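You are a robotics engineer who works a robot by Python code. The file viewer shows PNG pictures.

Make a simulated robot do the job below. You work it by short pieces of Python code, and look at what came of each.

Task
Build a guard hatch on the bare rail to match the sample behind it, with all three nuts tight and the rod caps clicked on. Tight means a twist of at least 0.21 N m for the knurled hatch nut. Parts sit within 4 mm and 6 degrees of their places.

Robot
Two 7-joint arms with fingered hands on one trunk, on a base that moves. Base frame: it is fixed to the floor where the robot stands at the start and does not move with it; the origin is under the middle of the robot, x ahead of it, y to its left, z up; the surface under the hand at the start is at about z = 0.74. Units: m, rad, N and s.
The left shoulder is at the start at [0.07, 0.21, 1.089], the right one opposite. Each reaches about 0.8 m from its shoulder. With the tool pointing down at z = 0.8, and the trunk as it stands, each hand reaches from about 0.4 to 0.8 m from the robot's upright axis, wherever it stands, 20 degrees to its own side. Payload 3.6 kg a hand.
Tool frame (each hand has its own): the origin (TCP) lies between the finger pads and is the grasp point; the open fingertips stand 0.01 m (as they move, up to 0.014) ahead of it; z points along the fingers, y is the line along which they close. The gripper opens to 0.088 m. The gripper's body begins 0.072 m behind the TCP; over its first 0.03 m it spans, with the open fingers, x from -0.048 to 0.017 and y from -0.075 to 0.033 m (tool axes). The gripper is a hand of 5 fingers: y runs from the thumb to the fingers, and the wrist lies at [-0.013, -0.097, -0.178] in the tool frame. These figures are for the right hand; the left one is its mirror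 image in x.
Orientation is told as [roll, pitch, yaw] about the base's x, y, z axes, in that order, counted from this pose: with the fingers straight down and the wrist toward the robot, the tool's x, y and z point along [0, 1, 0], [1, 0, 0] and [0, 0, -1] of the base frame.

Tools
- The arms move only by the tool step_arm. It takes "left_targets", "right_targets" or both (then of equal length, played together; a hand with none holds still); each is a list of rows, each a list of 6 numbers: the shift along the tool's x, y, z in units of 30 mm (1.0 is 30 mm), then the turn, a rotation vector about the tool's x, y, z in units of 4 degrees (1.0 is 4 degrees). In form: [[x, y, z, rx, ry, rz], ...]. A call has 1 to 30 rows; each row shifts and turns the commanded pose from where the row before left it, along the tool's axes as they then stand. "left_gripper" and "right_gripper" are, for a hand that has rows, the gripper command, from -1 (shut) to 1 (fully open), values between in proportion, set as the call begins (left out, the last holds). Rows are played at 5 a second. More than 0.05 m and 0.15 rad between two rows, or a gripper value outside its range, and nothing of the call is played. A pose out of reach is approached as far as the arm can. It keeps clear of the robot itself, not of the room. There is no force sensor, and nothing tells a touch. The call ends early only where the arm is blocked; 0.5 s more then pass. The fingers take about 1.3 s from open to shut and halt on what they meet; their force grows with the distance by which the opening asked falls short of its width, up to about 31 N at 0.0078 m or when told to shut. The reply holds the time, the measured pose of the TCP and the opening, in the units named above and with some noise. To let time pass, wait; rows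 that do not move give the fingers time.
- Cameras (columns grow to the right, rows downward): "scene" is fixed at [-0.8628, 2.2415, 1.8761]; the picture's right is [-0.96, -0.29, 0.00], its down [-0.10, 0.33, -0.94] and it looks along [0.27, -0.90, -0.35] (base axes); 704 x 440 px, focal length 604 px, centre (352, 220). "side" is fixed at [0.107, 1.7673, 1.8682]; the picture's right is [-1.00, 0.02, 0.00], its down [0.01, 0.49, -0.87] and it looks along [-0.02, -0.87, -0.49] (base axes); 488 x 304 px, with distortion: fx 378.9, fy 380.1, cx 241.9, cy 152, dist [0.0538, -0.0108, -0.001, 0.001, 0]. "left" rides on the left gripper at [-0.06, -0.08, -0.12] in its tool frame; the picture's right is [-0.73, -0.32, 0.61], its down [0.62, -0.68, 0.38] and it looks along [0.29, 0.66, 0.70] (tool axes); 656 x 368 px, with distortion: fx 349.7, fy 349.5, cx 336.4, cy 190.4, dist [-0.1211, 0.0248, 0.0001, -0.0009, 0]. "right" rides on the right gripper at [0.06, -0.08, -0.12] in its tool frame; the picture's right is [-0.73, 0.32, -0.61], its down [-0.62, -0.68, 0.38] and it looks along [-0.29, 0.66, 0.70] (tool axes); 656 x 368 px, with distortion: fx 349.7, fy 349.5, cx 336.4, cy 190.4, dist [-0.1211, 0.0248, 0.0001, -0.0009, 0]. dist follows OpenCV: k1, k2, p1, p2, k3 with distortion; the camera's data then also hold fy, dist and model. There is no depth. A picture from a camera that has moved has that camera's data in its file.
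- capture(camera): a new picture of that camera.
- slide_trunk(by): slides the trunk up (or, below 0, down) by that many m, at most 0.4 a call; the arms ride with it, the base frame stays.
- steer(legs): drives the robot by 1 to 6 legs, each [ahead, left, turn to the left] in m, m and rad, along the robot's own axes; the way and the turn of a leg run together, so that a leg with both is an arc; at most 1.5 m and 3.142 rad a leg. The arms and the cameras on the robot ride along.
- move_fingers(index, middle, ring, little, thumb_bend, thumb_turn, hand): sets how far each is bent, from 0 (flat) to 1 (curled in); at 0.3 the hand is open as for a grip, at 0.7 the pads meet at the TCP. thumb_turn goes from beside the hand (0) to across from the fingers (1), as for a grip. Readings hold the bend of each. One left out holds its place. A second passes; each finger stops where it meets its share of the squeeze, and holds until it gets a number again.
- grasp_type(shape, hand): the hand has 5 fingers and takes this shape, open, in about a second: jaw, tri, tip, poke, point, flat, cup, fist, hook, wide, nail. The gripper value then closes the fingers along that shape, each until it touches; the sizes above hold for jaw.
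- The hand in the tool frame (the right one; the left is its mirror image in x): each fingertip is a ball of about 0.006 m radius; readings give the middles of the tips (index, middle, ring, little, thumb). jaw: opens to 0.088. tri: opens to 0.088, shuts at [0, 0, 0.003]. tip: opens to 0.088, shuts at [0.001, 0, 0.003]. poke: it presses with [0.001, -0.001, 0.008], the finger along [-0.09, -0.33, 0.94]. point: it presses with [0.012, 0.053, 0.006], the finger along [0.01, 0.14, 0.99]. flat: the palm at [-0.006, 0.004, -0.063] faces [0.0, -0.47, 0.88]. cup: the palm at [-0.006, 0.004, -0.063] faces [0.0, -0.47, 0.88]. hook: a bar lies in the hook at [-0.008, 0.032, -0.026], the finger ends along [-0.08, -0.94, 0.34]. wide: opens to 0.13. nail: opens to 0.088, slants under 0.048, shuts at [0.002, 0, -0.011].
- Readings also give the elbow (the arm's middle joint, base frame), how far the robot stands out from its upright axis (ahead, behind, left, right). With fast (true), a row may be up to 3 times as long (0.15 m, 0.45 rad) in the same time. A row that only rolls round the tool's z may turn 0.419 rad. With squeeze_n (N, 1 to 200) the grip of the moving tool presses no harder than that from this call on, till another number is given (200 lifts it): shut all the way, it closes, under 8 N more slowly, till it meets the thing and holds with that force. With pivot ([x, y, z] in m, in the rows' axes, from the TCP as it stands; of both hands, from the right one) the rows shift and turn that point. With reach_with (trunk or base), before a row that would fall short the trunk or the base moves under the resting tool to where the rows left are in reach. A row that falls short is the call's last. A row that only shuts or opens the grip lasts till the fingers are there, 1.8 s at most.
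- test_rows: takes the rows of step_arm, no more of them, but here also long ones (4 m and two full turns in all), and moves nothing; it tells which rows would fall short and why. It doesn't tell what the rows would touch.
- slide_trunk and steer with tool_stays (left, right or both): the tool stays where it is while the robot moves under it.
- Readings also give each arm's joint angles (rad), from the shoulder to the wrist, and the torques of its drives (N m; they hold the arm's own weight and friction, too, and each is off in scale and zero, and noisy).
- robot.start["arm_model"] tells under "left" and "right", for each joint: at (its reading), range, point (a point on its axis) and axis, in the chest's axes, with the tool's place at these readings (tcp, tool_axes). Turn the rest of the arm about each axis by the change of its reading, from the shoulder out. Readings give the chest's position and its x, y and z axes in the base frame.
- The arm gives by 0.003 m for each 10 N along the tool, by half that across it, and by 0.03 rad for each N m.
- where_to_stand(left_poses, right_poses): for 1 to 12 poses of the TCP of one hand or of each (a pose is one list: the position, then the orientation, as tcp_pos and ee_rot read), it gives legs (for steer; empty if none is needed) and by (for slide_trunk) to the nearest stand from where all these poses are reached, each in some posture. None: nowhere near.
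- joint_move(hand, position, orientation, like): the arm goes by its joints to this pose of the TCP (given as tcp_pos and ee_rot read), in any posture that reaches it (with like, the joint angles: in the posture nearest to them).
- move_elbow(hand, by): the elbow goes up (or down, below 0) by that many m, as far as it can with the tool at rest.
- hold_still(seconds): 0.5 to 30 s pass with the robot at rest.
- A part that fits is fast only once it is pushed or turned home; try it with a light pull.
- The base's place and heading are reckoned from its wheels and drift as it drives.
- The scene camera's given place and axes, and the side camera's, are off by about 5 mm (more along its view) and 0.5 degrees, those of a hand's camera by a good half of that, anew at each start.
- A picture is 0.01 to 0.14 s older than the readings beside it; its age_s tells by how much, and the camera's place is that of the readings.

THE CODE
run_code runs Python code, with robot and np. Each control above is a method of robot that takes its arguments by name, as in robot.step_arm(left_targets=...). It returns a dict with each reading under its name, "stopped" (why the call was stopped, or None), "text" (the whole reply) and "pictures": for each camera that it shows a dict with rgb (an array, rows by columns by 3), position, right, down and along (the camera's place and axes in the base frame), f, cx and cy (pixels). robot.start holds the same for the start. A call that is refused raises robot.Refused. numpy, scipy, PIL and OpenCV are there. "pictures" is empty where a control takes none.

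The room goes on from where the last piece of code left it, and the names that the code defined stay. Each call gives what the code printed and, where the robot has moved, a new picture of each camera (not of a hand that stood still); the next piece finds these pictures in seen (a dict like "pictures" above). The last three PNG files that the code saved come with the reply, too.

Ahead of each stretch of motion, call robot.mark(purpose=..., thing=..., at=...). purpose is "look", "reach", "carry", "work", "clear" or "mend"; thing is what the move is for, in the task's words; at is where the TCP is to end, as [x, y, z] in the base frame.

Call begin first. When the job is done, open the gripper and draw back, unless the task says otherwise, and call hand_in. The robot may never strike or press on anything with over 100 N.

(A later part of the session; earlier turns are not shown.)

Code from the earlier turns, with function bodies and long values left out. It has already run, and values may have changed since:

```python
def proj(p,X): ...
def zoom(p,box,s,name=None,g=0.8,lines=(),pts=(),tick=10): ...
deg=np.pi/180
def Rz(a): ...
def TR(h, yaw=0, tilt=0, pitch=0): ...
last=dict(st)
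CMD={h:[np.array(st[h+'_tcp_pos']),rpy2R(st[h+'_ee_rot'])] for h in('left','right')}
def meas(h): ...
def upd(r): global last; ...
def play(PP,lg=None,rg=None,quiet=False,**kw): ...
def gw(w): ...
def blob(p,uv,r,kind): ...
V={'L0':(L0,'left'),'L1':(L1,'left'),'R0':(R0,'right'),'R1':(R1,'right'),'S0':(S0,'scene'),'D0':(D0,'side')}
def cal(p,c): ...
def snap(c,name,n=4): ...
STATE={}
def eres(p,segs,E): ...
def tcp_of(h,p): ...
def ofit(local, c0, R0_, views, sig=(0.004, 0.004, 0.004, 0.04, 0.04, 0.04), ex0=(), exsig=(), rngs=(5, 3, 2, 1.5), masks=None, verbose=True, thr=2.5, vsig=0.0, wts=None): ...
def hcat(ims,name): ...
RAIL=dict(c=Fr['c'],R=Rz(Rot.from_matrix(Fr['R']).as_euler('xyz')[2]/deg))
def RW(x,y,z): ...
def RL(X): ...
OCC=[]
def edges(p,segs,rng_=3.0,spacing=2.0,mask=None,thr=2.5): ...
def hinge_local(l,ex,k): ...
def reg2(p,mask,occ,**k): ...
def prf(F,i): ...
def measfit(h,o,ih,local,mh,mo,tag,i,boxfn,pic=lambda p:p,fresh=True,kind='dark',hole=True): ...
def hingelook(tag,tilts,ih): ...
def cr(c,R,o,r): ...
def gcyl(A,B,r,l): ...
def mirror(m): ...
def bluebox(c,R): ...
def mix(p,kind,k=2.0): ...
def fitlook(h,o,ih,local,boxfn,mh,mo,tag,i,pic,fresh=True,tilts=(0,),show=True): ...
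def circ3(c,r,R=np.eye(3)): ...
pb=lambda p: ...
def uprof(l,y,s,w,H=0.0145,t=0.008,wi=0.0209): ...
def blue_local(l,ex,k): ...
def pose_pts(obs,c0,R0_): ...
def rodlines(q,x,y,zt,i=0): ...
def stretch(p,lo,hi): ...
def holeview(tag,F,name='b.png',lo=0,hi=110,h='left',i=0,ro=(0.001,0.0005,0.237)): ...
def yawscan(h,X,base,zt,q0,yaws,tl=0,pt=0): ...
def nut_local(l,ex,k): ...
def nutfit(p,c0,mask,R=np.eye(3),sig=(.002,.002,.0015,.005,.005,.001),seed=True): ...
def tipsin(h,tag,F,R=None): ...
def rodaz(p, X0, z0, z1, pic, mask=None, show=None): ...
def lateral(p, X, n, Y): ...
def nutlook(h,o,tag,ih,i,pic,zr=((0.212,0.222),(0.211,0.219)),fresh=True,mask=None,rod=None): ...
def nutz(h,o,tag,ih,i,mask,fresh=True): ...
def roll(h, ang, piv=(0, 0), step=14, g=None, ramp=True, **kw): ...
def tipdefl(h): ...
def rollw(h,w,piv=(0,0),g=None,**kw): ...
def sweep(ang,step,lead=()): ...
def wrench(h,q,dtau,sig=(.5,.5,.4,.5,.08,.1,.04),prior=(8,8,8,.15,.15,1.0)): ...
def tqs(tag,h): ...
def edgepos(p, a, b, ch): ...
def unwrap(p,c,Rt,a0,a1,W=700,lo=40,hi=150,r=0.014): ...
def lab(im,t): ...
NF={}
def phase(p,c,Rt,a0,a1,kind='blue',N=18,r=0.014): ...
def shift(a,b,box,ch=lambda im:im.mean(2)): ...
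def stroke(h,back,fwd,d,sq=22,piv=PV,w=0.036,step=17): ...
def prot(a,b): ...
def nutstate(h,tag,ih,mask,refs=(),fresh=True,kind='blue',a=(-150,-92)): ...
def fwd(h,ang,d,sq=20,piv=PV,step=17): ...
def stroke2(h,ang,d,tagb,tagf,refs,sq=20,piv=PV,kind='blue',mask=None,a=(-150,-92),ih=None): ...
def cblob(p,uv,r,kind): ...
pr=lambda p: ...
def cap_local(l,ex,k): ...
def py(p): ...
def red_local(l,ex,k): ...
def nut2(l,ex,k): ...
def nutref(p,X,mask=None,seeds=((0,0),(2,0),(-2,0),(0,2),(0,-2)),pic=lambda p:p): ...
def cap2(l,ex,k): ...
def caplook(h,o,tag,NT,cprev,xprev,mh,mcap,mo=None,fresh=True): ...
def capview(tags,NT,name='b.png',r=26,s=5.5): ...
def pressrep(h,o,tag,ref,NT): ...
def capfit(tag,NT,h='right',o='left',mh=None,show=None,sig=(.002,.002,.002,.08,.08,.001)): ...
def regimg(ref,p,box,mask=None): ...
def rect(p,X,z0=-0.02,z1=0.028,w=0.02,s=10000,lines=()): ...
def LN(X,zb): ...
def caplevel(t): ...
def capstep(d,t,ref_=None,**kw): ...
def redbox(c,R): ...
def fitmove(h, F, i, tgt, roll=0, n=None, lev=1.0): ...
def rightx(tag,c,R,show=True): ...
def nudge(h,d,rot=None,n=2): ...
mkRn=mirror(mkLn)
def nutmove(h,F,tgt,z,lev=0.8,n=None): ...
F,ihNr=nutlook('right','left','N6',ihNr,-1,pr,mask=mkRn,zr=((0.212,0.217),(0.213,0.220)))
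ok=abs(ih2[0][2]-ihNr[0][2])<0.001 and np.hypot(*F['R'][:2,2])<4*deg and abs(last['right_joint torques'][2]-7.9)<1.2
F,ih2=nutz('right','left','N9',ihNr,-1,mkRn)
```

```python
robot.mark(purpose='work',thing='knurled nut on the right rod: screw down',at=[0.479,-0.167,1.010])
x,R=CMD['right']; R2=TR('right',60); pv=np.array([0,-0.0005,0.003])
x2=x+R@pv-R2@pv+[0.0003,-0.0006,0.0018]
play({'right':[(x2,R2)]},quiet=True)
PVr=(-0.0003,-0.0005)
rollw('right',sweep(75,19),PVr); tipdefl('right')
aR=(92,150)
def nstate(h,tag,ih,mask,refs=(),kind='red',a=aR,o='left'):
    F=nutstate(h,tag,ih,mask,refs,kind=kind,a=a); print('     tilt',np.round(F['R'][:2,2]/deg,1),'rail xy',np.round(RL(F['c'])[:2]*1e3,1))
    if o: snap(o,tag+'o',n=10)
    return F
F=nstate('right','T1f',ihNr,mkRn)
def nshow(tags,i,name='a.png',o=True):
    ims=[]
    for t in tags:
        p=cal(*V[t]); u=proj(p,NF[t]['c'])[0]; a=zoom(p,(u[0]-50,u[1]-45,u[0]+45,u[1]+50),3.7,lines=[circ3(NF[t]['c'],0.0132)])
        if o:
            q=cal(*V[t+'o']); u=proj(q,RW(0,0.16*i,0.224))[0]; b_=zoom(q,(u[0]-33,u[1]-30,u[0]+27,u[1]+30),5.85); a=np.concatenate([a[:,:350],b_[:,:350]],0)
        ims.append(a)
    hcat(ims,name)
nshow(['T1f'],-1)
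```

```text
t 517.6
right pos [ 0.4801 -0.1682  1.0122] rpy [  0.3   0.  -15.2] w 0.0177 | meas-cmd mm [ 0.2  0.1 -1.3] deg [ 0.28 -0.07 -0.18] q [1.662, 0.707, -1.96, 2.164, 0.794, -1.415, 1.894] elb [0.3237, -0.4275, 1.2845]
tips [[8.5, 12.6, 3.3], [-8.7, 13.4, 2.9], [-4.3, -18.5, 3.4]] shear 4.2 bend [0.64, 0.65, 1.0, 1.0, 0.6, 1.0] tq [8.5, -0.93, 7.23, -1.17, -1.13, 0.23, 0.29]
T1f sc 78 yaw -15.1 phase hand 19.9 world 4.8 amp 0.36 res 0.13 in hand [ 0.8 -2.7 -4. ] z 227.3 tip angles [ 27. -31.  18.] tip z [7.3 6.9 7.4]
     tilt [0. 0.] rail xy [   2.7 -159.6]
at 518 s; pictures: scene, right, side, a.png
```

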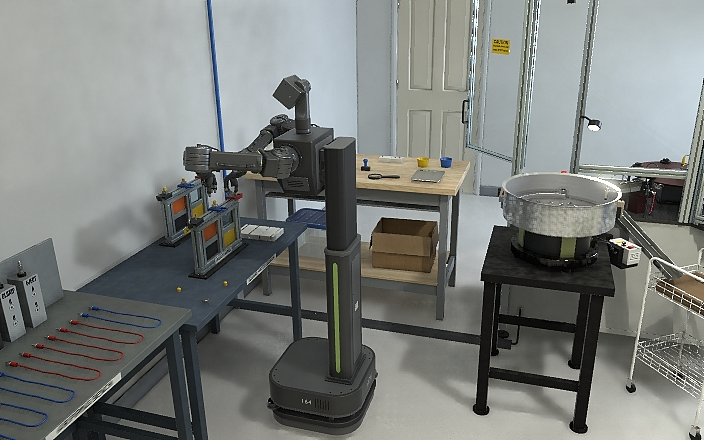

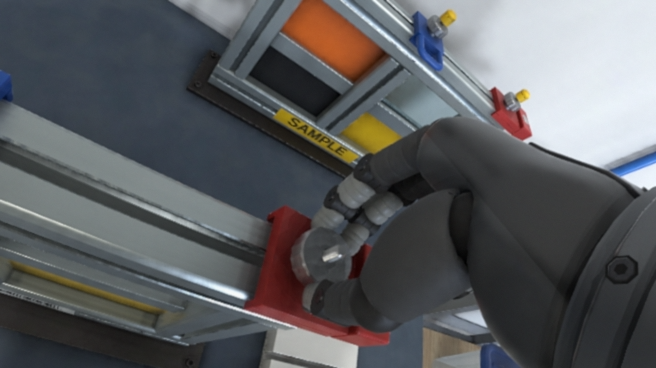

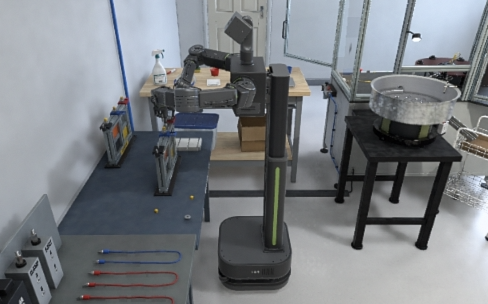

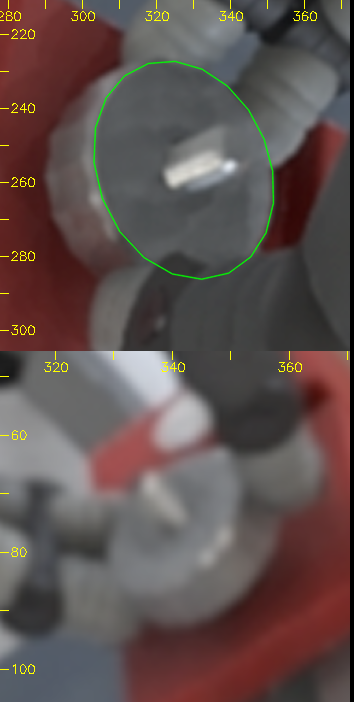

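```python
def swing(h,ang,xe,g,lead,step=23.5,**kw):
    # roll by ang (+ clockwise), ending with the commanded TCP at xe; lead: slow rows first (they carry the change of height)
    x,R=CMD[h]; xe=np.array(xe,float); R2=R@Rz(ang); dz=xe[2]-x[2]
    pv=np.linalg.solve((R-R2)[:2,:2],(xe-x)[:2])
    rows=[[0,0,float(-dz/0.03/len(lead)),0,0,float(np.sign(ang)*a/4)] for a in lead]+[[0,0,0,0,0,float(v/4)] for v in sweep(ang-np.sign(ang)*sum(lead),step)]
    r=upd(robot.step_arm(**{h+'_targets':rows,h+'_gripper':float(g)},pivot=[float(pv[0]),float(pv[1]),0.0],**kw))
    CMD[h]=[x+(R-R2)@np.r_[pv,0]-dz*R[:,2],R2]
    if r.get('stopped'): print(r['text'][:600]); CMD[h]=list(meas(h))
    print('t',last['time_s'],'pivot',np.round(pv*1e3,1),'meas-cmd',np.round((meas(h)[0]-CMD[h][0])*1e3,1),'yaw',round(last[h+'_ee_rot'][2]/deg,1),'q',np.round(last[h+'_joint angles'],2)); return r
XB=CMD['right'][0]+[-0.002,-0.0015,0.0015]; XA=XB+[0.0,0.0008,0]
print(XA,XB)
swing('right',-140,XA,gw(0.036),(0.5,))
F=nstate('right','T2b',ihNr,mkRn); print(last['right_fingertips']); nshow(['T1f','T2b'],-1)
```

```text
[ 0.4779 -0.169   1.015 ] [ 0.4779 -0.1698  1.015 ]
t 520.1 pivot [-0.9 -0.7] meas-cmd [ 4.  -0.4 -3.2] yaw 125.2 q [ 1.57  0.7  -1.83  1.51  2.26 -1.24 -1.58]
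T2b sc 47 yaw 125.1 phase hand nan world nan amp nan res nan in hand [ 3.7 -1.7 -3.5] z 227.8 tip angles [ 10. -23.  11.] tip z [6.5 6.3 6.4]
     tilt [-0.  -0.1] rail xy [   4.  -165.3]
[[0.0081, 0.0241, 0.003], [-0.0072, 0.0234, 0.0028], [-0.0208, -0.0062, -0.0465], [-0.0295, -0.0063, -0.0523], [-0.0006, -0.0247, 0.0029]]
at 520 s; pictures: scene, right, side, a.png
```

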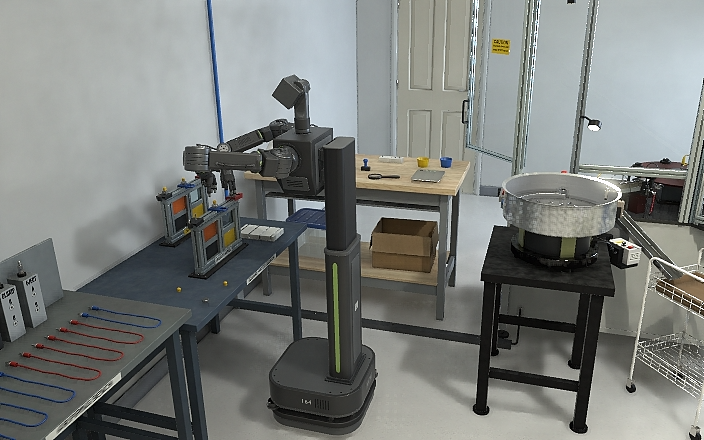

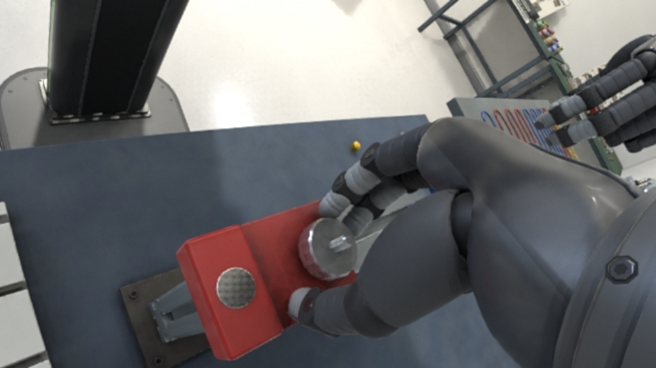

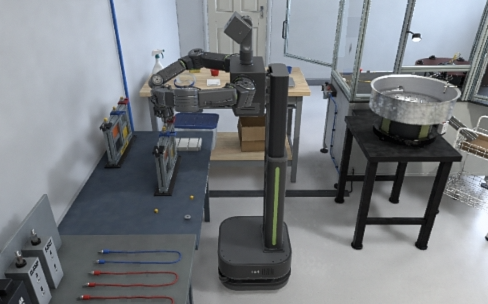

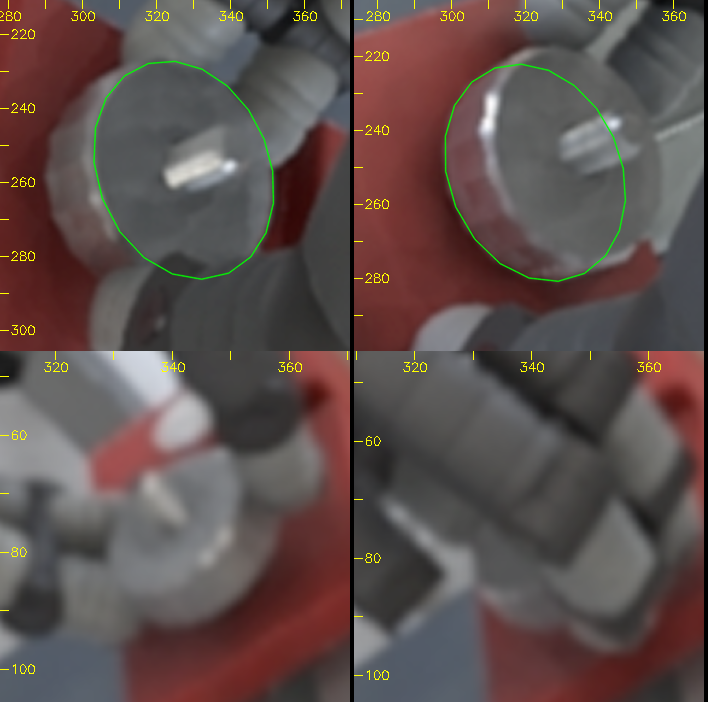

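```python
def nfit(h,tag,mask,z,fresh=True,span=(-0.004,-0.002,0,0.002,0.004),ih0=(0.001,0)):
    if fresh: snap(h,tag,n=10)
    p=cal(*V[tag]); x,R=tcp_of(h,V[tag][0]); OCC[:]=[]; out=[]
    for dx in span:
        for dy in span:
            c=x+R@[ih0[0]+dx,ih0[1]+dy,0]; c[2]=RAIL['c'][2]+z
            E=edges(p,[(c+np.array(a,float),c+np.array(b_,float),pol) for a,b_,pol in nut2(p['position']-c,(),0)],2,mask=mask,thr=1.5)
            out.append((E[:,6].sum() if len(E) else 0,c))
    out.sort(key=lambda o:-o[0]); res=[]
    for s_,c in out[:8]:
        F_=ofit(nut2,c,np.eye(3),[p],masks=[mask],sig=(.0015,.0015,.0012,.005,.005,.001),rngs=(3,2,1.5),thr=1.5,verbose=False); E=F_['Es'][0]
        res.append(((E[:,6]*(abs(eres(p,F_['segs'][0],E))<0.6)).sum(),F_))
    sc,F=max(res,key=lambda o:o[0]); NF[tag]=F; c=R.T@(F['c']-x); F['ih']=c; F['Rt']=R
    t=np.array(STATE[tag][0][h+'_fingertips'])[[0,1,4]]
    print(tag,'sc',round(sc),'in hand',np.round(c*1e3,1),'rail',np.round(RL(F['c'])*1e3,1),'tips',(t*1e3).round(1).tolist(),'tq',STATE[tag][0][h+'_joint torques'])
    return F
for t in('T1f','T2b'): F=nfit('right',t,mkRn,0.2275,fresh=False)
nshow(['T1f','T2b'],-1,o=False)
```

```text
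T1f sc 74 in hand [ 0.9 -3.  -4.2] rail [   2.5 -159.5  227.6] tips [[8.5, 12.6, 3.3], [-8.7, 13.4, 2.9], [-4.3, -18.5, 3.4]] tq [8.5, -0.93, 7.23, -1.17, -1.13, 0.23, 0.29]
T2b sc 66 in hand [-0.4  4.1 -3.7] rail [   4.  -158.1  228.1] tips [[8.1, 24.1, 3.0], [-7.2, 23.4, 2.8], [-0.6, -24.7, 2.9]] tq [9.78, -0.44, 6.99, -0.34, 0.36, 0.01, 0.1]
at 520 s; pictures: a.png
```

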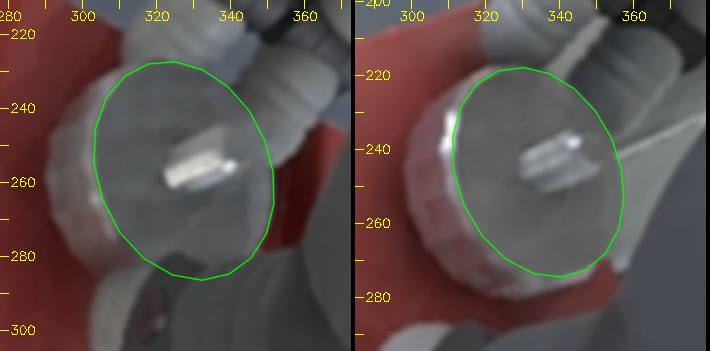

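```python
def swing(h,ang,xe,g,lead,step=23.5,pre=(0,0,0),**kw):
    x,R=CMD[h]; xe=np.array(xe,float); R2=R@Rz(ang); d=np.r_[pre[0],pre[1],xe[2]-x[2]]
    pv=np.linalg.solve((R-R2)[:2,:2],(xe-x-d)[:2]); dl=R.T@d/0.03
    w=np.zeros(len(lead)); w[:2]=1; w/=w.sum()
    rows=[[*map(float,dl*f),0,0,float(np.sign(ang)*a/4)] for a,f in zip(lead,w)]+[[0,0,0,0,0,float(v/4)] for v in sweep(ang-np.sign(ang)*sum(lead),step)]
    r=upd(robot.step_arm(**{h+'_targets':rows,h+'_gripper':float(g)},pivot=[float(pv[0]),float(pv[1]),0.0],**kw))
    CMD[h]=[x+d+(R-R2)@np.r_[pv,0],R2]
    if r.get('stopped'): print(r['text'][:600]); CMD[h]=list(meas(h))
    print('t',last['time_s'],'pivot',np.round(pv*1e3,1),'mid',np.round((x+d+(R-R@Rz(ang/2))@np.r_[pv,0])*1e3,1),'meas-cmd',np.round((meas(h)[0]-CMD[h][0])*1e3,1),'yaw',round(last[h+'_ee_rot'][2]/deg,1),'q',np.round(last[h+'_joint angles'],2)); return r
XA2=XA+[-0.001,0.005,0.001]; XB=XB+[0,0,0.001]
swing('right',140,XB,-1,(0.2,0.3,0.5),step=22,pre=XA2-XA,squeeze_n=12); XA=XA2
F=nfit('right','T2f',mkRn,0.2272); snap('left','T2fo',n=10)
swing('right',-140,XA,gw(0.036),(0.5,))
F=nfit('right','T3b',mkRn,0.2272); snap('left','T3bo',n=10); nshow(['T1f','T2f','T3b'],-1)
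```

```text
t 523.0 pivot [ 2.2 -2.2] mid [ 479.4 -166.6 1016. ] meas-cmd [ 0.4 -1.6 -2.5] yaw -15.1 q [ 1.76  0.68 -2.07  2.18  0.83 -1.36  1.95]
T2f sc 66 in hand [ 4.7 -1.5 -2.9] rail [   1.  -160.7  227.3] tips [[6.1, 16.6, 2.2], [-7.8, 12.9, 1.8], [-1.5, -17.2, 2.4]] tq [9.63, -2.22, 10.55, -1.01, -1.62, 0.77, 0.41]
t 525.3 pivot [ 2.2 -2.2] mid [ 479.4 -166.6 1016. ] meas-cmd [ 1.7 -0.6 -1.7] yaw 125.1 q [ 1.58  0.7  -1.84  1.52  2.27 -1.23 -1.57]
T3b sc 78 in hand [ 1.9 -1.5 -0.6] rail [   4.3 -157.7  227.3] tips [[7.8, 23.4, 4.0], [-6.4, 24.1, 3.3], [0.6, -25.1, 2.6]] tq [9.74, -0.45, 6.96, -0.42, 0.36, -0.04, 0.1]
at 525 s; pictures: scene, right, side, a.png
```

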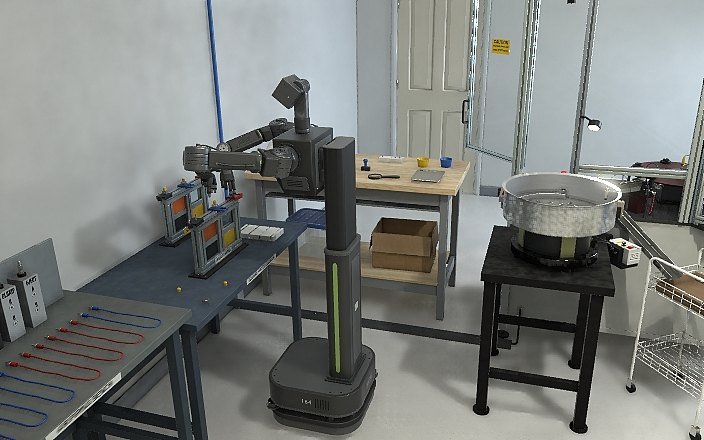

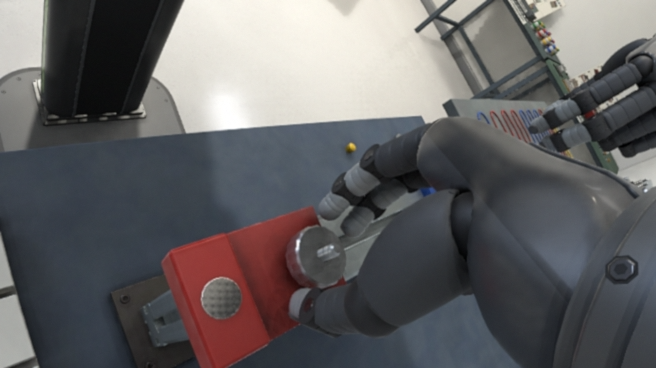

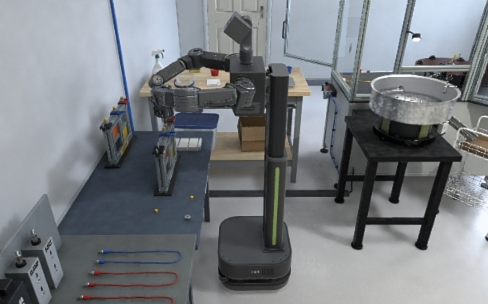

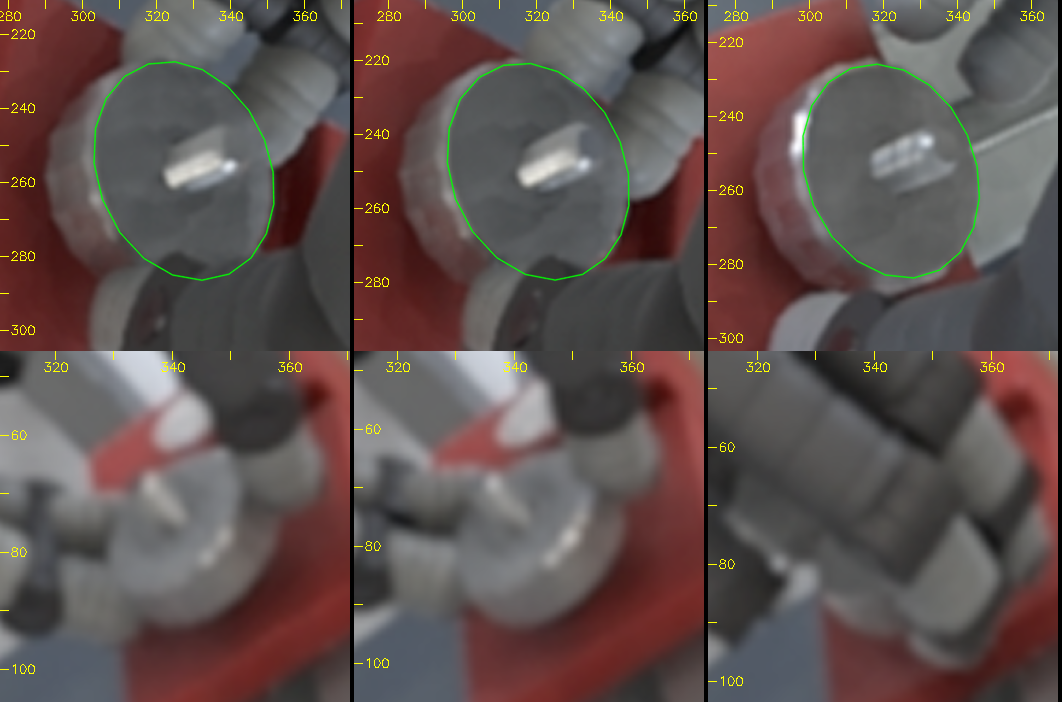

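```python
XB=np.array([0.4780,-0.1683,1.0150]); zN=0.2272; kS=3
def cycle(h,k,XA,XB,zN,mask,pre=(0,0,0),ang=140,sq=12,o='left',pf='T',back=True):
    swing(h,ang,XB,-1,(0.2,0.3,0.5),step=22,pre=pre,squeeze_n=sq)
    Ff=nfit(h,f'{pf}{k}f',mask,zN,span=(-0.002,0,0.002)); snap(o,f'{pf}{k}fo',n=10)
    t=np.array(last[h+'_fingertips'])*1e3; sh=(t[0,0]+t[1,0])/2-t[4,0]; print('   shear',round(sh,1)); Ff['shear']=sh
    if not back: return Ff,None
    swing(h,-ang,XA,gw(0.036),(0.5,))
    Fb=nfit(h,f'{pf}{k+1}b',mask,zN,span=(-0.002,0,0.002))
    return Ff,Fb
XA=XA+[0,0,-0.0015]
for k in range(3,7):
    zN-=0.00039; XA=XA+[0,0,-0.0004]; XB=XB+[0,0,-0.0004]
    Ff,Fb=cycle('right',k,XA,XB,zN,mkRn)
    if abs(Ff['shear'])>5 or np.linalg.norm(Fb['ih'][:2]-[0.002,-0.0012])>0.003: break
nshow([f'T{j}f' for j in range(2,k+1)],-1)
```

```text
t 528.2 pivot [ 1.5 -1.8] mid [ 478.9 -165.8 1014.6] meas-cmd [ 1.5 -2.3 -1.5] yaw -15.1 q [ 1.76  0.68 -2.07  2.17  0.82 -1.35  1.96]
T3f sc 69 in hand [ 3.  -2.4 -2.4] rail [   2.9 -159.2  227.9] tips [[8.0, 14.2, 3.2], [-7.7, 11.1, 2.0], [-3.6, -18.6, 2.7]] tq [9.71, -1.56, 9.29, -0.95, -1.29, 0.26, 0.31]
   shear 3.8
t 531.5 pivot [ 1.5 -1.8] mid [ 478.9 -165.8 1014.1] meas-cmd [ 2.1 -2.3 -0.9] yaw 124.8 q [ 1.57  0.7  -1.82  1.52  2.25 -1.23 -1.56]
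T4b sc 71 in hand [-0.5  0.6 -1.9] rail [   3.9 -158.4  226.9] tips [[6.6, 24.6, 3.1], [-8.5, 24.6, 4.6], [0.2, -24.5, 1.9]] tq [9.72, -0.42, 7.67, -0.32, 0.49, -0.05, 0.08]
at 531 s; pictures: scene, side, a.png
```

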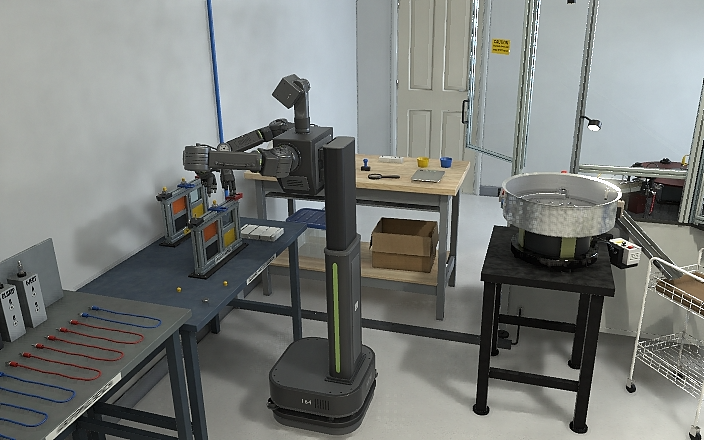

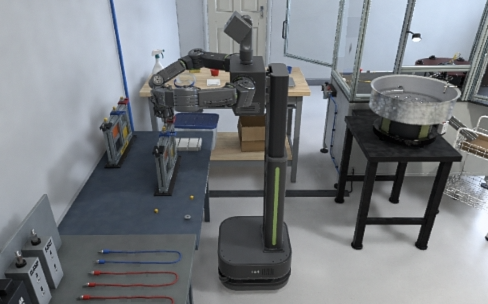

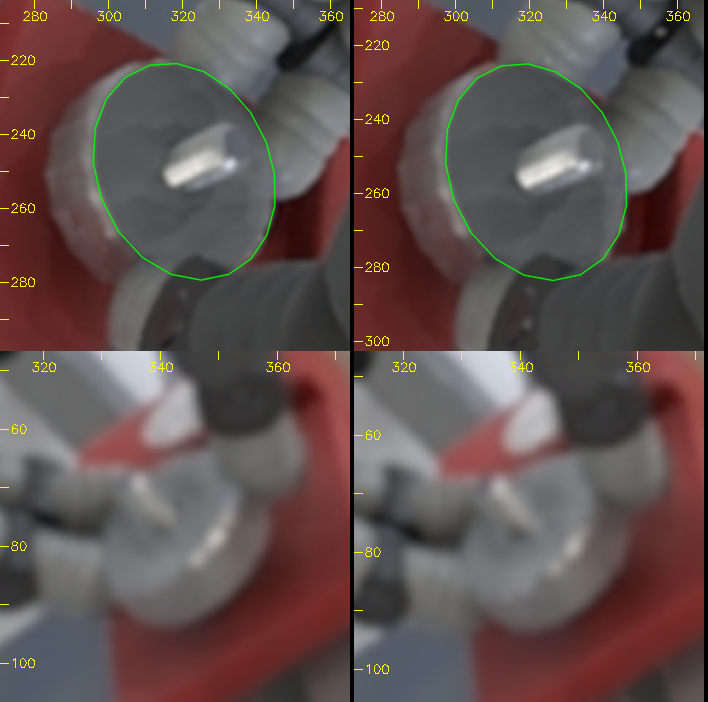

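```python
def protr(tag,show=True):
    p=cal(*V[tag]); c=NF[tag]['c']; return rect(p,c,z0=-0.02,z1=0.022,w=0.012,s=12000,lines=[(circ3(c,0.0132),(0,255,0))])
hcat([protr(t) for t in('T1f','T2f','T3f','T2b','T3b','T4b')],'a.png')
X0=RW(-0.0025,-0.16,0.227)
def protl(tag):
    q=cal(*V[tag]); u=blob(q,proj(q,RW(-0.0025,-0.16,0.236))[0],5,'bright') if 0 else None
    return rect(q,RW(-0.0025,-0.16,0.227)+[0.005,0,0],z0=-0.025,z1=0.02,w=0.014,s=10000)
hcat([protl(t) for t in('N8l','N9l','T1fo','T2fo','T3fo')],'b.png')
```

```text
at 531 s; pictures: a.png, b.png
```

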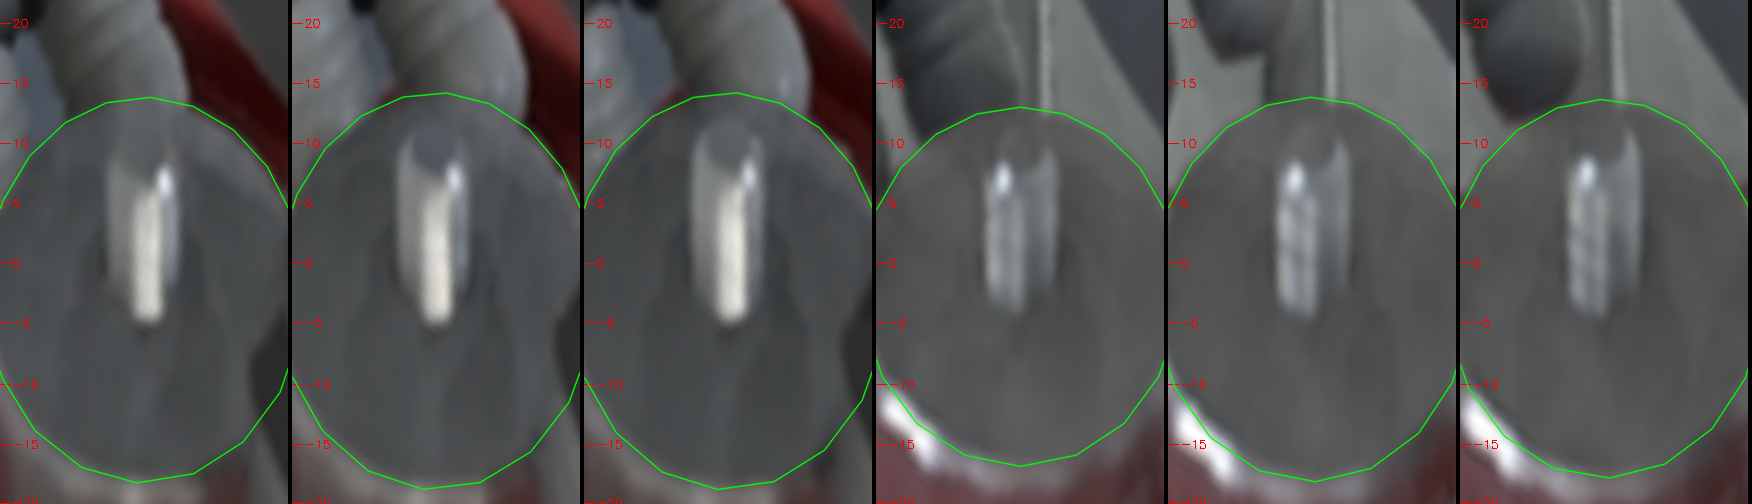

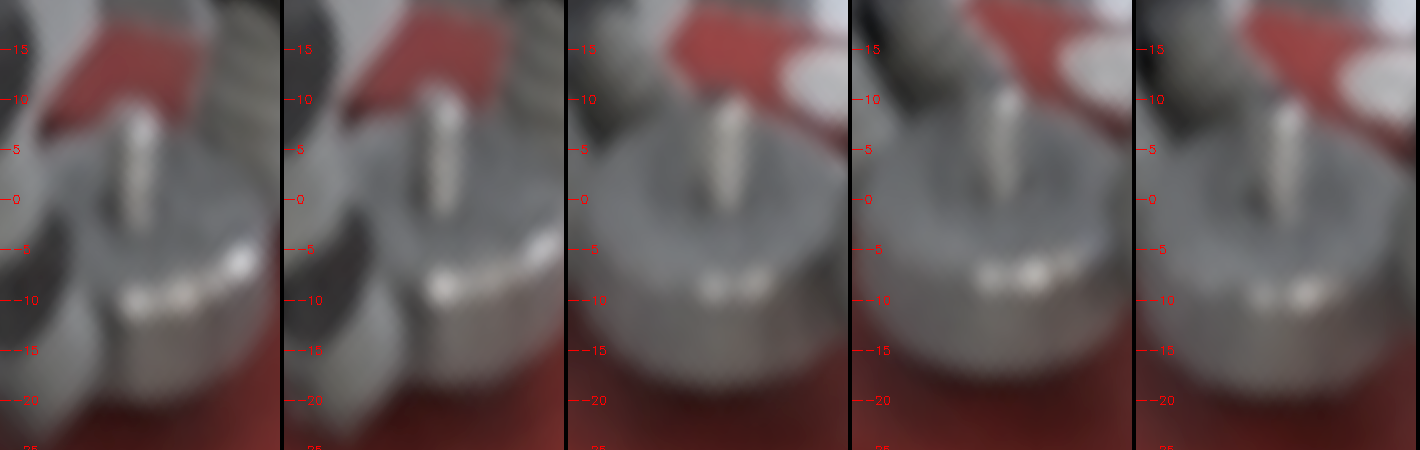

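```python
NAT=np.array([0.002,-0.0012])
def prefix(Fb,NAT,gain=0.6):
    d=Fb['Rt']@np.r_[Fb['ih'][:2]-NAT,0]; return d*gain if np.linalg.norm(d)>0.0012 else d*0
XB=XB+[0,0.0004,0]
for k in range(4,9):
    zN-=0.00039; XA=XA+[0,0,-0.0004]; XB=XB+[0,0,-0.0004]
    pre=prefix(Fb,NAT); XA=XA+pre*0.5
    Ff,Fb=cycle('right',k,XA,XB,zN,mkRn,pre=pre)
    if abs(Ff['shear'])>5.5 or np.linalg.norm(Fb['ih'][:2]-NAT)>0.0045: break
hcat([protr(f'T{j}f') for j in range(3,k+1)],'b.png'); nshow([f'T{j}f' for j in range(max(4,k-3),k+1)],-1)
```

```text
t 534.3 pivot [ 2.3 -1.9] mid [ 479.7 -164.9 1014.2] meas-cmd [ 0.8 -2.7 -1.7] yaw -15.1 q [ 1.76  0.67 -2.08  2.18  0.82 -1.35  1.96]
T4f sc 72 in hand [ 3.8 -2.  -3. ] rail [   3.1 -160.6  226.5] tips [[8.4, 14.4, 2.7], [-8.5, 9.9, 3.5], [-0.4, -18.3, 1.3]] tq [8.8, -2.61, 9.71, -0.34, -1.48, 0.78, 0.48]
   shear 0.4
t 536.7 pivot [ 1.8 -1.8] mid [ 479.2 -165.2 1013.7] meas-cmd [ 0.8 -0.4 -0.5] yaw 124.9 q [ 1.58  0.7  -1.84  1.52  2.27 -1.23 -1.56]
T5b sc 72 in hand [ 1.4 -2.4 -2.9] rail [   4.4 -158.8  226.4] tips [[8.3, 23.8, 3.3], [-6.2, 23.6, 3.1], [0.3, -24.8, 3.3]] tq [9.52, -0.46, 7.01, -0.38, 0.36, -0.05, 0.1]
t 539.4 pivot [ 1.8 -1.4] mid [ 479.4 -165.7 1013.8] meas-cmd [ 2.2 -2.7 -2.1] yaw -15.2 q [ 1.77  0.67 -2.08  2.18  0.82 -1.35  1.97]
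T5f sc 67 in hand [ 2.8 -2.  -2.7] rail [   2.9 -159.8  227.1] tips [[7.1, 14.2, 4.1], [-7.9, 11.6, 2.8], [-2.0, -17.9, 1.9]] tq [9.17, -1.67, 8.42, -0.63, -0.99, 0.29, 0.3]
   shear 1.6
t 542.0 pivot [ 1.8 -1.6] mid [ 479.3 -165.5 1013.3] meas-cmd [ 2.4 -1.4 -2.3] yaw 124.8 q [ 1.57  0.7  -1.83  1.51  2.25 -1.23 -1.56]
T6b sc 73 in hand [ 1.5  0.2 -2. ] rail [   4.5 -158.   226.7] tips [[7.9, 24.2, 4.0], [-7.5, 24.3, 2.8], [0.4, -25.3, 3.7]] tq [9.13, -0.06, 7.55, -0.26, 0.49, -0.06, 0.05]
t 544.9 pivot [ 2.1 -2. ] mid [ 479.5 -164.9 1013.4] meas-cmd [-0.1 -5.2 -3.1] yaw -15.3 q [ 1.75  0.68 -2.06  2.17  0.82 -1.37  1.95]
T6f sc 19 in hand [ 1.   0.8 -5.9] rail [   3.6 -165.5  226. ] tips [[7.9, 15.5, 3.1], [-6.2, 8.8, 2.6], [-3.0, -16.9, 1.8]] tq [9.5, -3.12, 11.99, -0.15, -1.6, 1.23, 0.58]
   shear 3.8
t 547.5 pivot [ 2.  -1.8] mid [ 479.4 -165.2 1012.9] meas-cmd [ 3.1 -2.  -0.5] yaw 124.7 q [ 1.57  0.69 -1.83  1.51  2.26 -1.23 -1.56]
T7b sc 66 in hand [ 2.5 -0.1 -3.1] rail [   3.5 -158.5  226. ] tips [[6.3, 24.0, 3.2], [-6.7, 23.9, 3.3], [0.3, -24.6, 1.8]] tq [9.2, 0.09, 7.3, 0.08, 0.36, 0.05, 0.12]
t 550.3 pivot [ 2.  -2.2] mid [ 479.3 -164.8 1013. ] meas-cmd [ 0.9 -2.8 -3.3] yaw -15.5 q [ 1.73  0.68 -2.05  2.17  0.8  -1.37  1.96]
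T7f sc 71 in hand [ 3.1 -2.3 -4.4] rail [   2.6 -160.   225.9] tips [[6.7, 14.6, 4.2], [-7.7, 10.9, 3.5], [-1.9, -19.1, 2.6]] tq [8.32, -2.03, 9.05, 0.57, -0.51, 0.55, 0.24]
   shear 1.4
t 552.6 pivot [ 2. -2.] mid [ 479.3 -165.  1012.5] meas-cmd [ 2.5 -0.7 -1.2] yaw 124.6 q [ 1.58  0.69 -1.85  1.51  2.27 -1.22 -1.57]
T8b sc 80 in hand [ 2.7 -1.5 -3.1] rail [   3.  -159.3  225.1] tips [[7.1, 23.7, 3.2], [-6.7, 24.2, 4.1], [-0.6, -24.4, 3.3]] tq [9.77, -0.43, 7.0, -0.15, 0.37, -0.04, 0.09]
t 555.4 pivot [ 2. -2.] mid [ 479.3 -165.  1012.6] meas-cmd [-0.5 -4.3 -2.6] yaw -15.2 q [ 1.76  0.68 -2.08  2.17  0.82 -1.35  1.96]
T8f sc 67 in hand [ 4.2 -1.9 -4.4] rail [   2.6 -160.1  225.1] tips [[7.5, 15.4, 3.0], [-6.7, 10.4, 3.1], [-1.8, -16.9, 1.5]] tq [9.95, -1.99, 10.52, -0.66, -1.49, 0.59, 0.45]
   shear 2.2
t 557.8 pivot [ 2. -2.] mid [ 479.3 -165.  1012.1] meas-cmd [ 1.7 -1.3 -1.5] yaw 124.9 q [ 1.56  0.7  -1.82  1.51  2.26 -1.23 -1.56]
T9b sc 71 in hand [ 1.5 -1.1 -3.6] rail [   3.7 -157.9  225.7] tips [[8.3, 22.1, 3.0], [-8.1, 24.3, 2.7], [0.5, -24.7, 3.0]] tq [9.25, -0.35, 7.65, -0.2, 0.5, -0.04, 0.04]
at 558 s; pictures: scene, right, side, b.png, a.png
```

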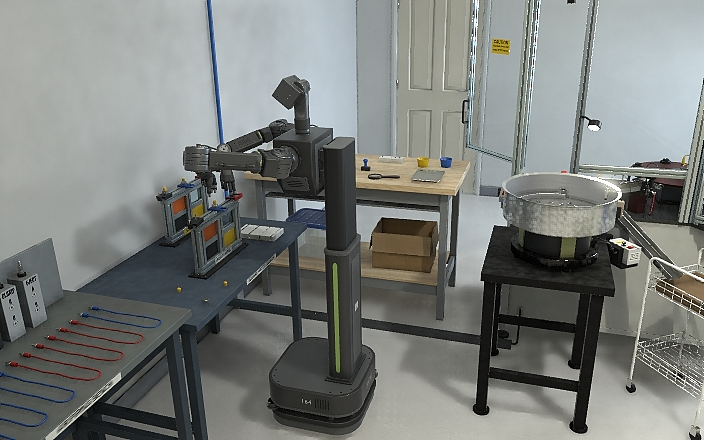

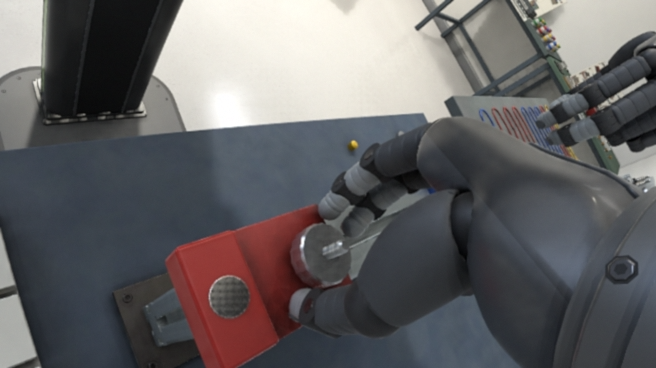

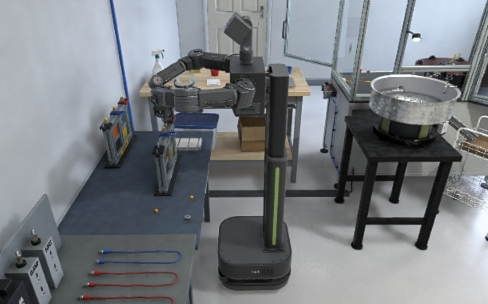

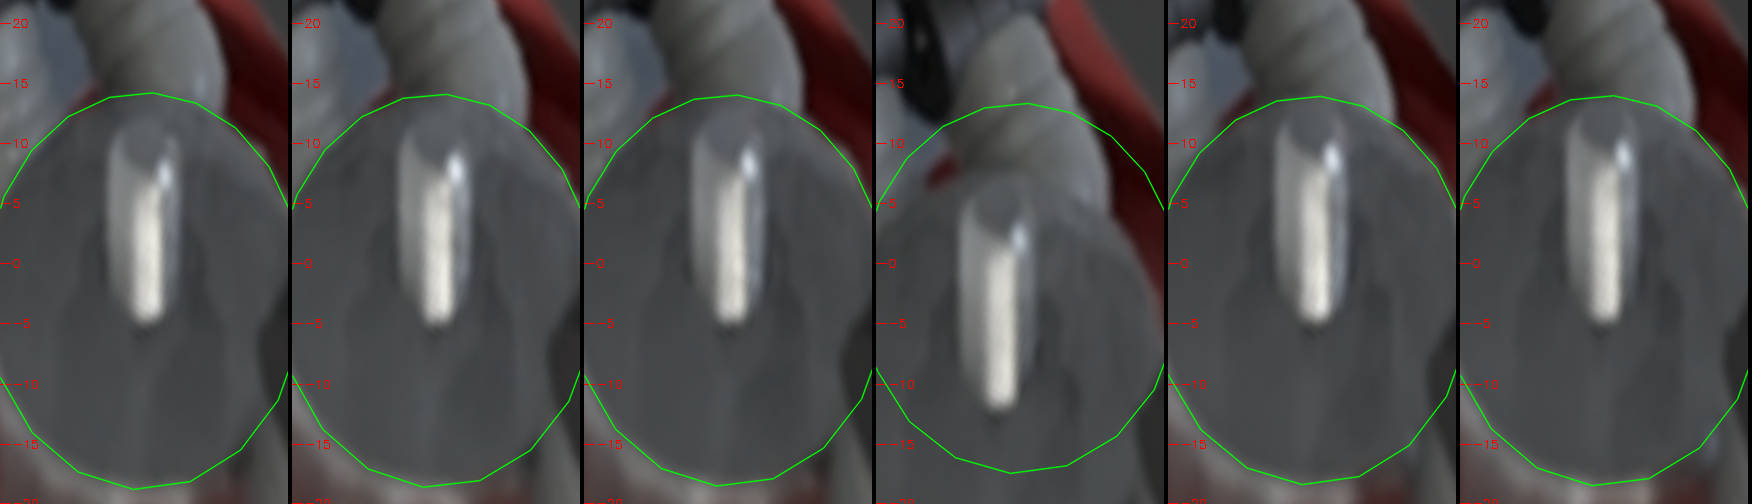

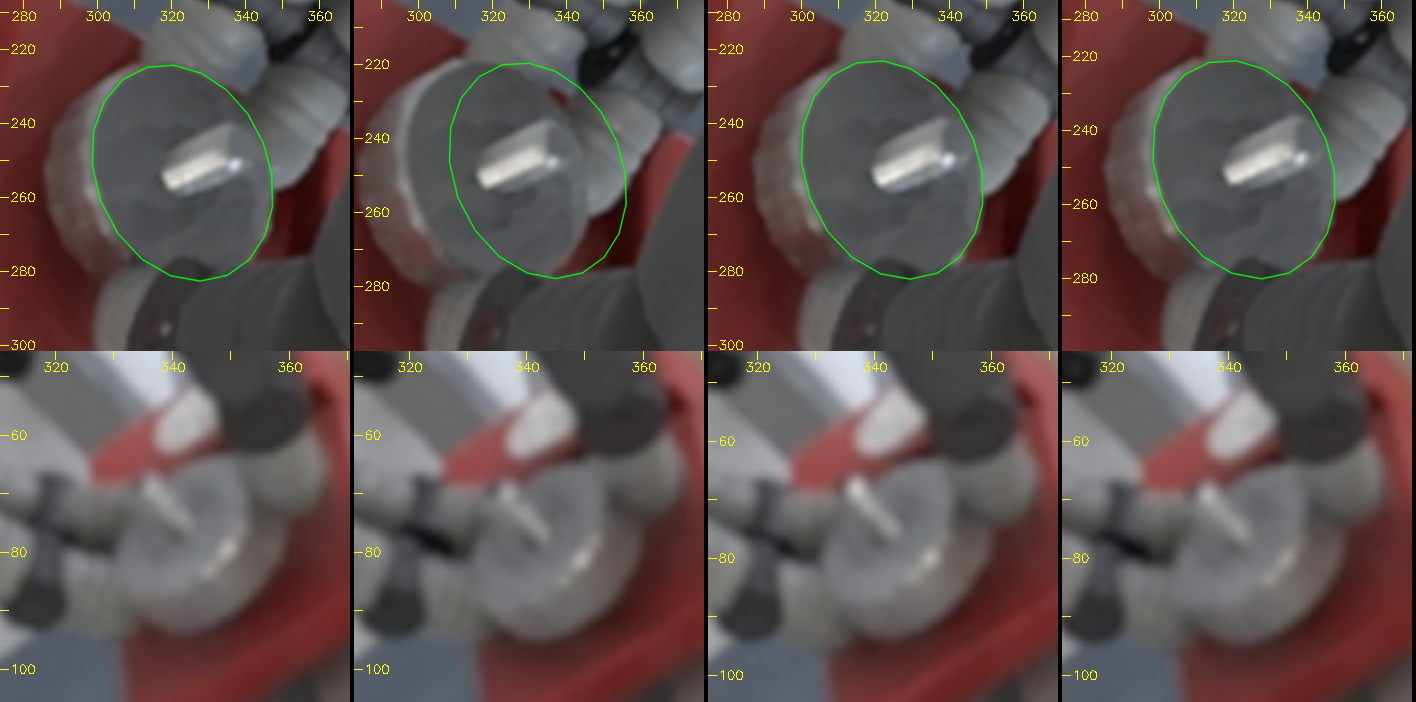

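```python
def cycle(h,k,XA,XB,zN,mask,pre=(0,0,0),ang=140,sq=12,o='left',pf='T',back=True,g=gw(0.016),ih0=(0.002,-0.001)):
    swing(h,ang,XB,g,(0.2,0.3,0.5),step=22,pre=pre,squeeze_n=sq)
    Ff=nfit(h,f'{pf}{k}f',mask,zN,span=(-0.003,-0.001,0.001,0.003),ih0=ih0); snap(o,f'{pf}{k}fo',n=10)
    t=np.array(last[h+'_fingertips'])*1e3; sh=(t[0,0]+t[1,0])/2-t[4,0]; print('   shear',round(sh,1)); Ff['shear']=sh
    if not back: return Ff,None
    swing(h,-ang,XA,gw(0.036),(0.5,))
    Fb=nfit(h,f'{pf}{k+1}b',mask,zN,span=(-0.003,-0.001,0.001,0.003),ih0=ih0)
    return Ff,Fb
XB=XB+[0.0003,0.0018,0.0012]; XA=XA+[0,0,0.0008]
for k in range(9,11):
    zN-=0.00039; XA=XA+[0,0,-0.0003]; XB=XB+[0,0,-0.0003]
    pre=prefix(Fb,NAT); XA=XA+pre*0.5
    Ff,Fb=cycle('right',k,XA,XB,zN,mkRn,pre=pre,sq=13)
    if abs(Ff['shear'])>5.5 or np.linalg.norm(Fb['ih'][:2]-NAT)>0.0045: break
hcat([protr(f'T{j}f') for j in range(7,k+1)],'b.png'); nshow([f'T{j}f' for j in range(8,k+1)],-1)
```

```text
t 560.6 pivot [ 1.1 -1.6] mid [ 478.9 -164.  1013.5] meas-cmd [-0.3 -4.3 -2.4] yaw -15.1 q [ 1.75  0.67 -2.07  2.17  0.82 -1.36  1.96]
T9f sc 69 in hand [ 2.4 -1.6 -3.1] rail [   3.2 -160.4  225.4] tips [[7.1, 15.3, 2.8], [-7.0, 13.2, 2.3], [-0.9, -17.8, 2.3]] tq [9.23, -2.07, 10.28, -0.41, -1.52, 0.76, 0.44]
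   shear 1.0
t 562.9 pivot [ 1.1 -1.6] mid [ 478.9 -164.  1012.6] meas-cmd [ 2.1 -2.3 -2.2] yaw 124.5 q [ 1.57  0.7  -1.83  1.52  2.26 -1.23 -1.56]
T10b sc 72 in hand [ 1.2 -0.9 -2.3] rail [   3.7 -158.7  224.9] tips [[8.6, 24.4, 2.3], [-8.1, 24.2, 4.3], [0.5, -25.4, 3.1]] tq [9.15, 0.31, 7.55, -0.38, 0.45, -0.06, 0.03]
t 565.7 pivot [ 1.1 -1.6] mid [ 478.9 -164.  1013.2] meas-cmd [ 2.  -2.4 -2.3] yaw -15.1 q [ 1.73  0.68 -2.05  2.17  0.8  -1.37  1.96]
T10f sc 66 in hand [ 0.7 -1.5 -2.6] rail [   2.6 -160.5  224.9] tips [[7.7, 15.4, 3.1], [-7.2, 13.8, 2.8], [-1.5, -17.9, 1.7]] tq [9.61, -1.87, 9.75, -0.34, -1.18, 0.41, 0.32]
   shear 1.8
t 568.1 pivot [ 1.1 -1.6] mid [ 478.9 -164.  1012.3] meas-cmd [ 2.3 -1.6 -2.3] yaw 124.8 q [ 1.58  0.69 -1.85  1.51  2.28 -1.22 -1.58]
T11b sc 73 in hand [ 2.6 -0.7 -2.2] rail [   2.5 -159.2  224.4] tips [[6.5, 24.5, 3.4], [-7.5, 24.0, 2.6], [-0.5, -24.3, 2.3]] tq [9.45, -0.45, 6.97, -0.39, 0.36, -0.08, 0.11]
at 568 s; pictures: scene, side, b.png, a.png
```

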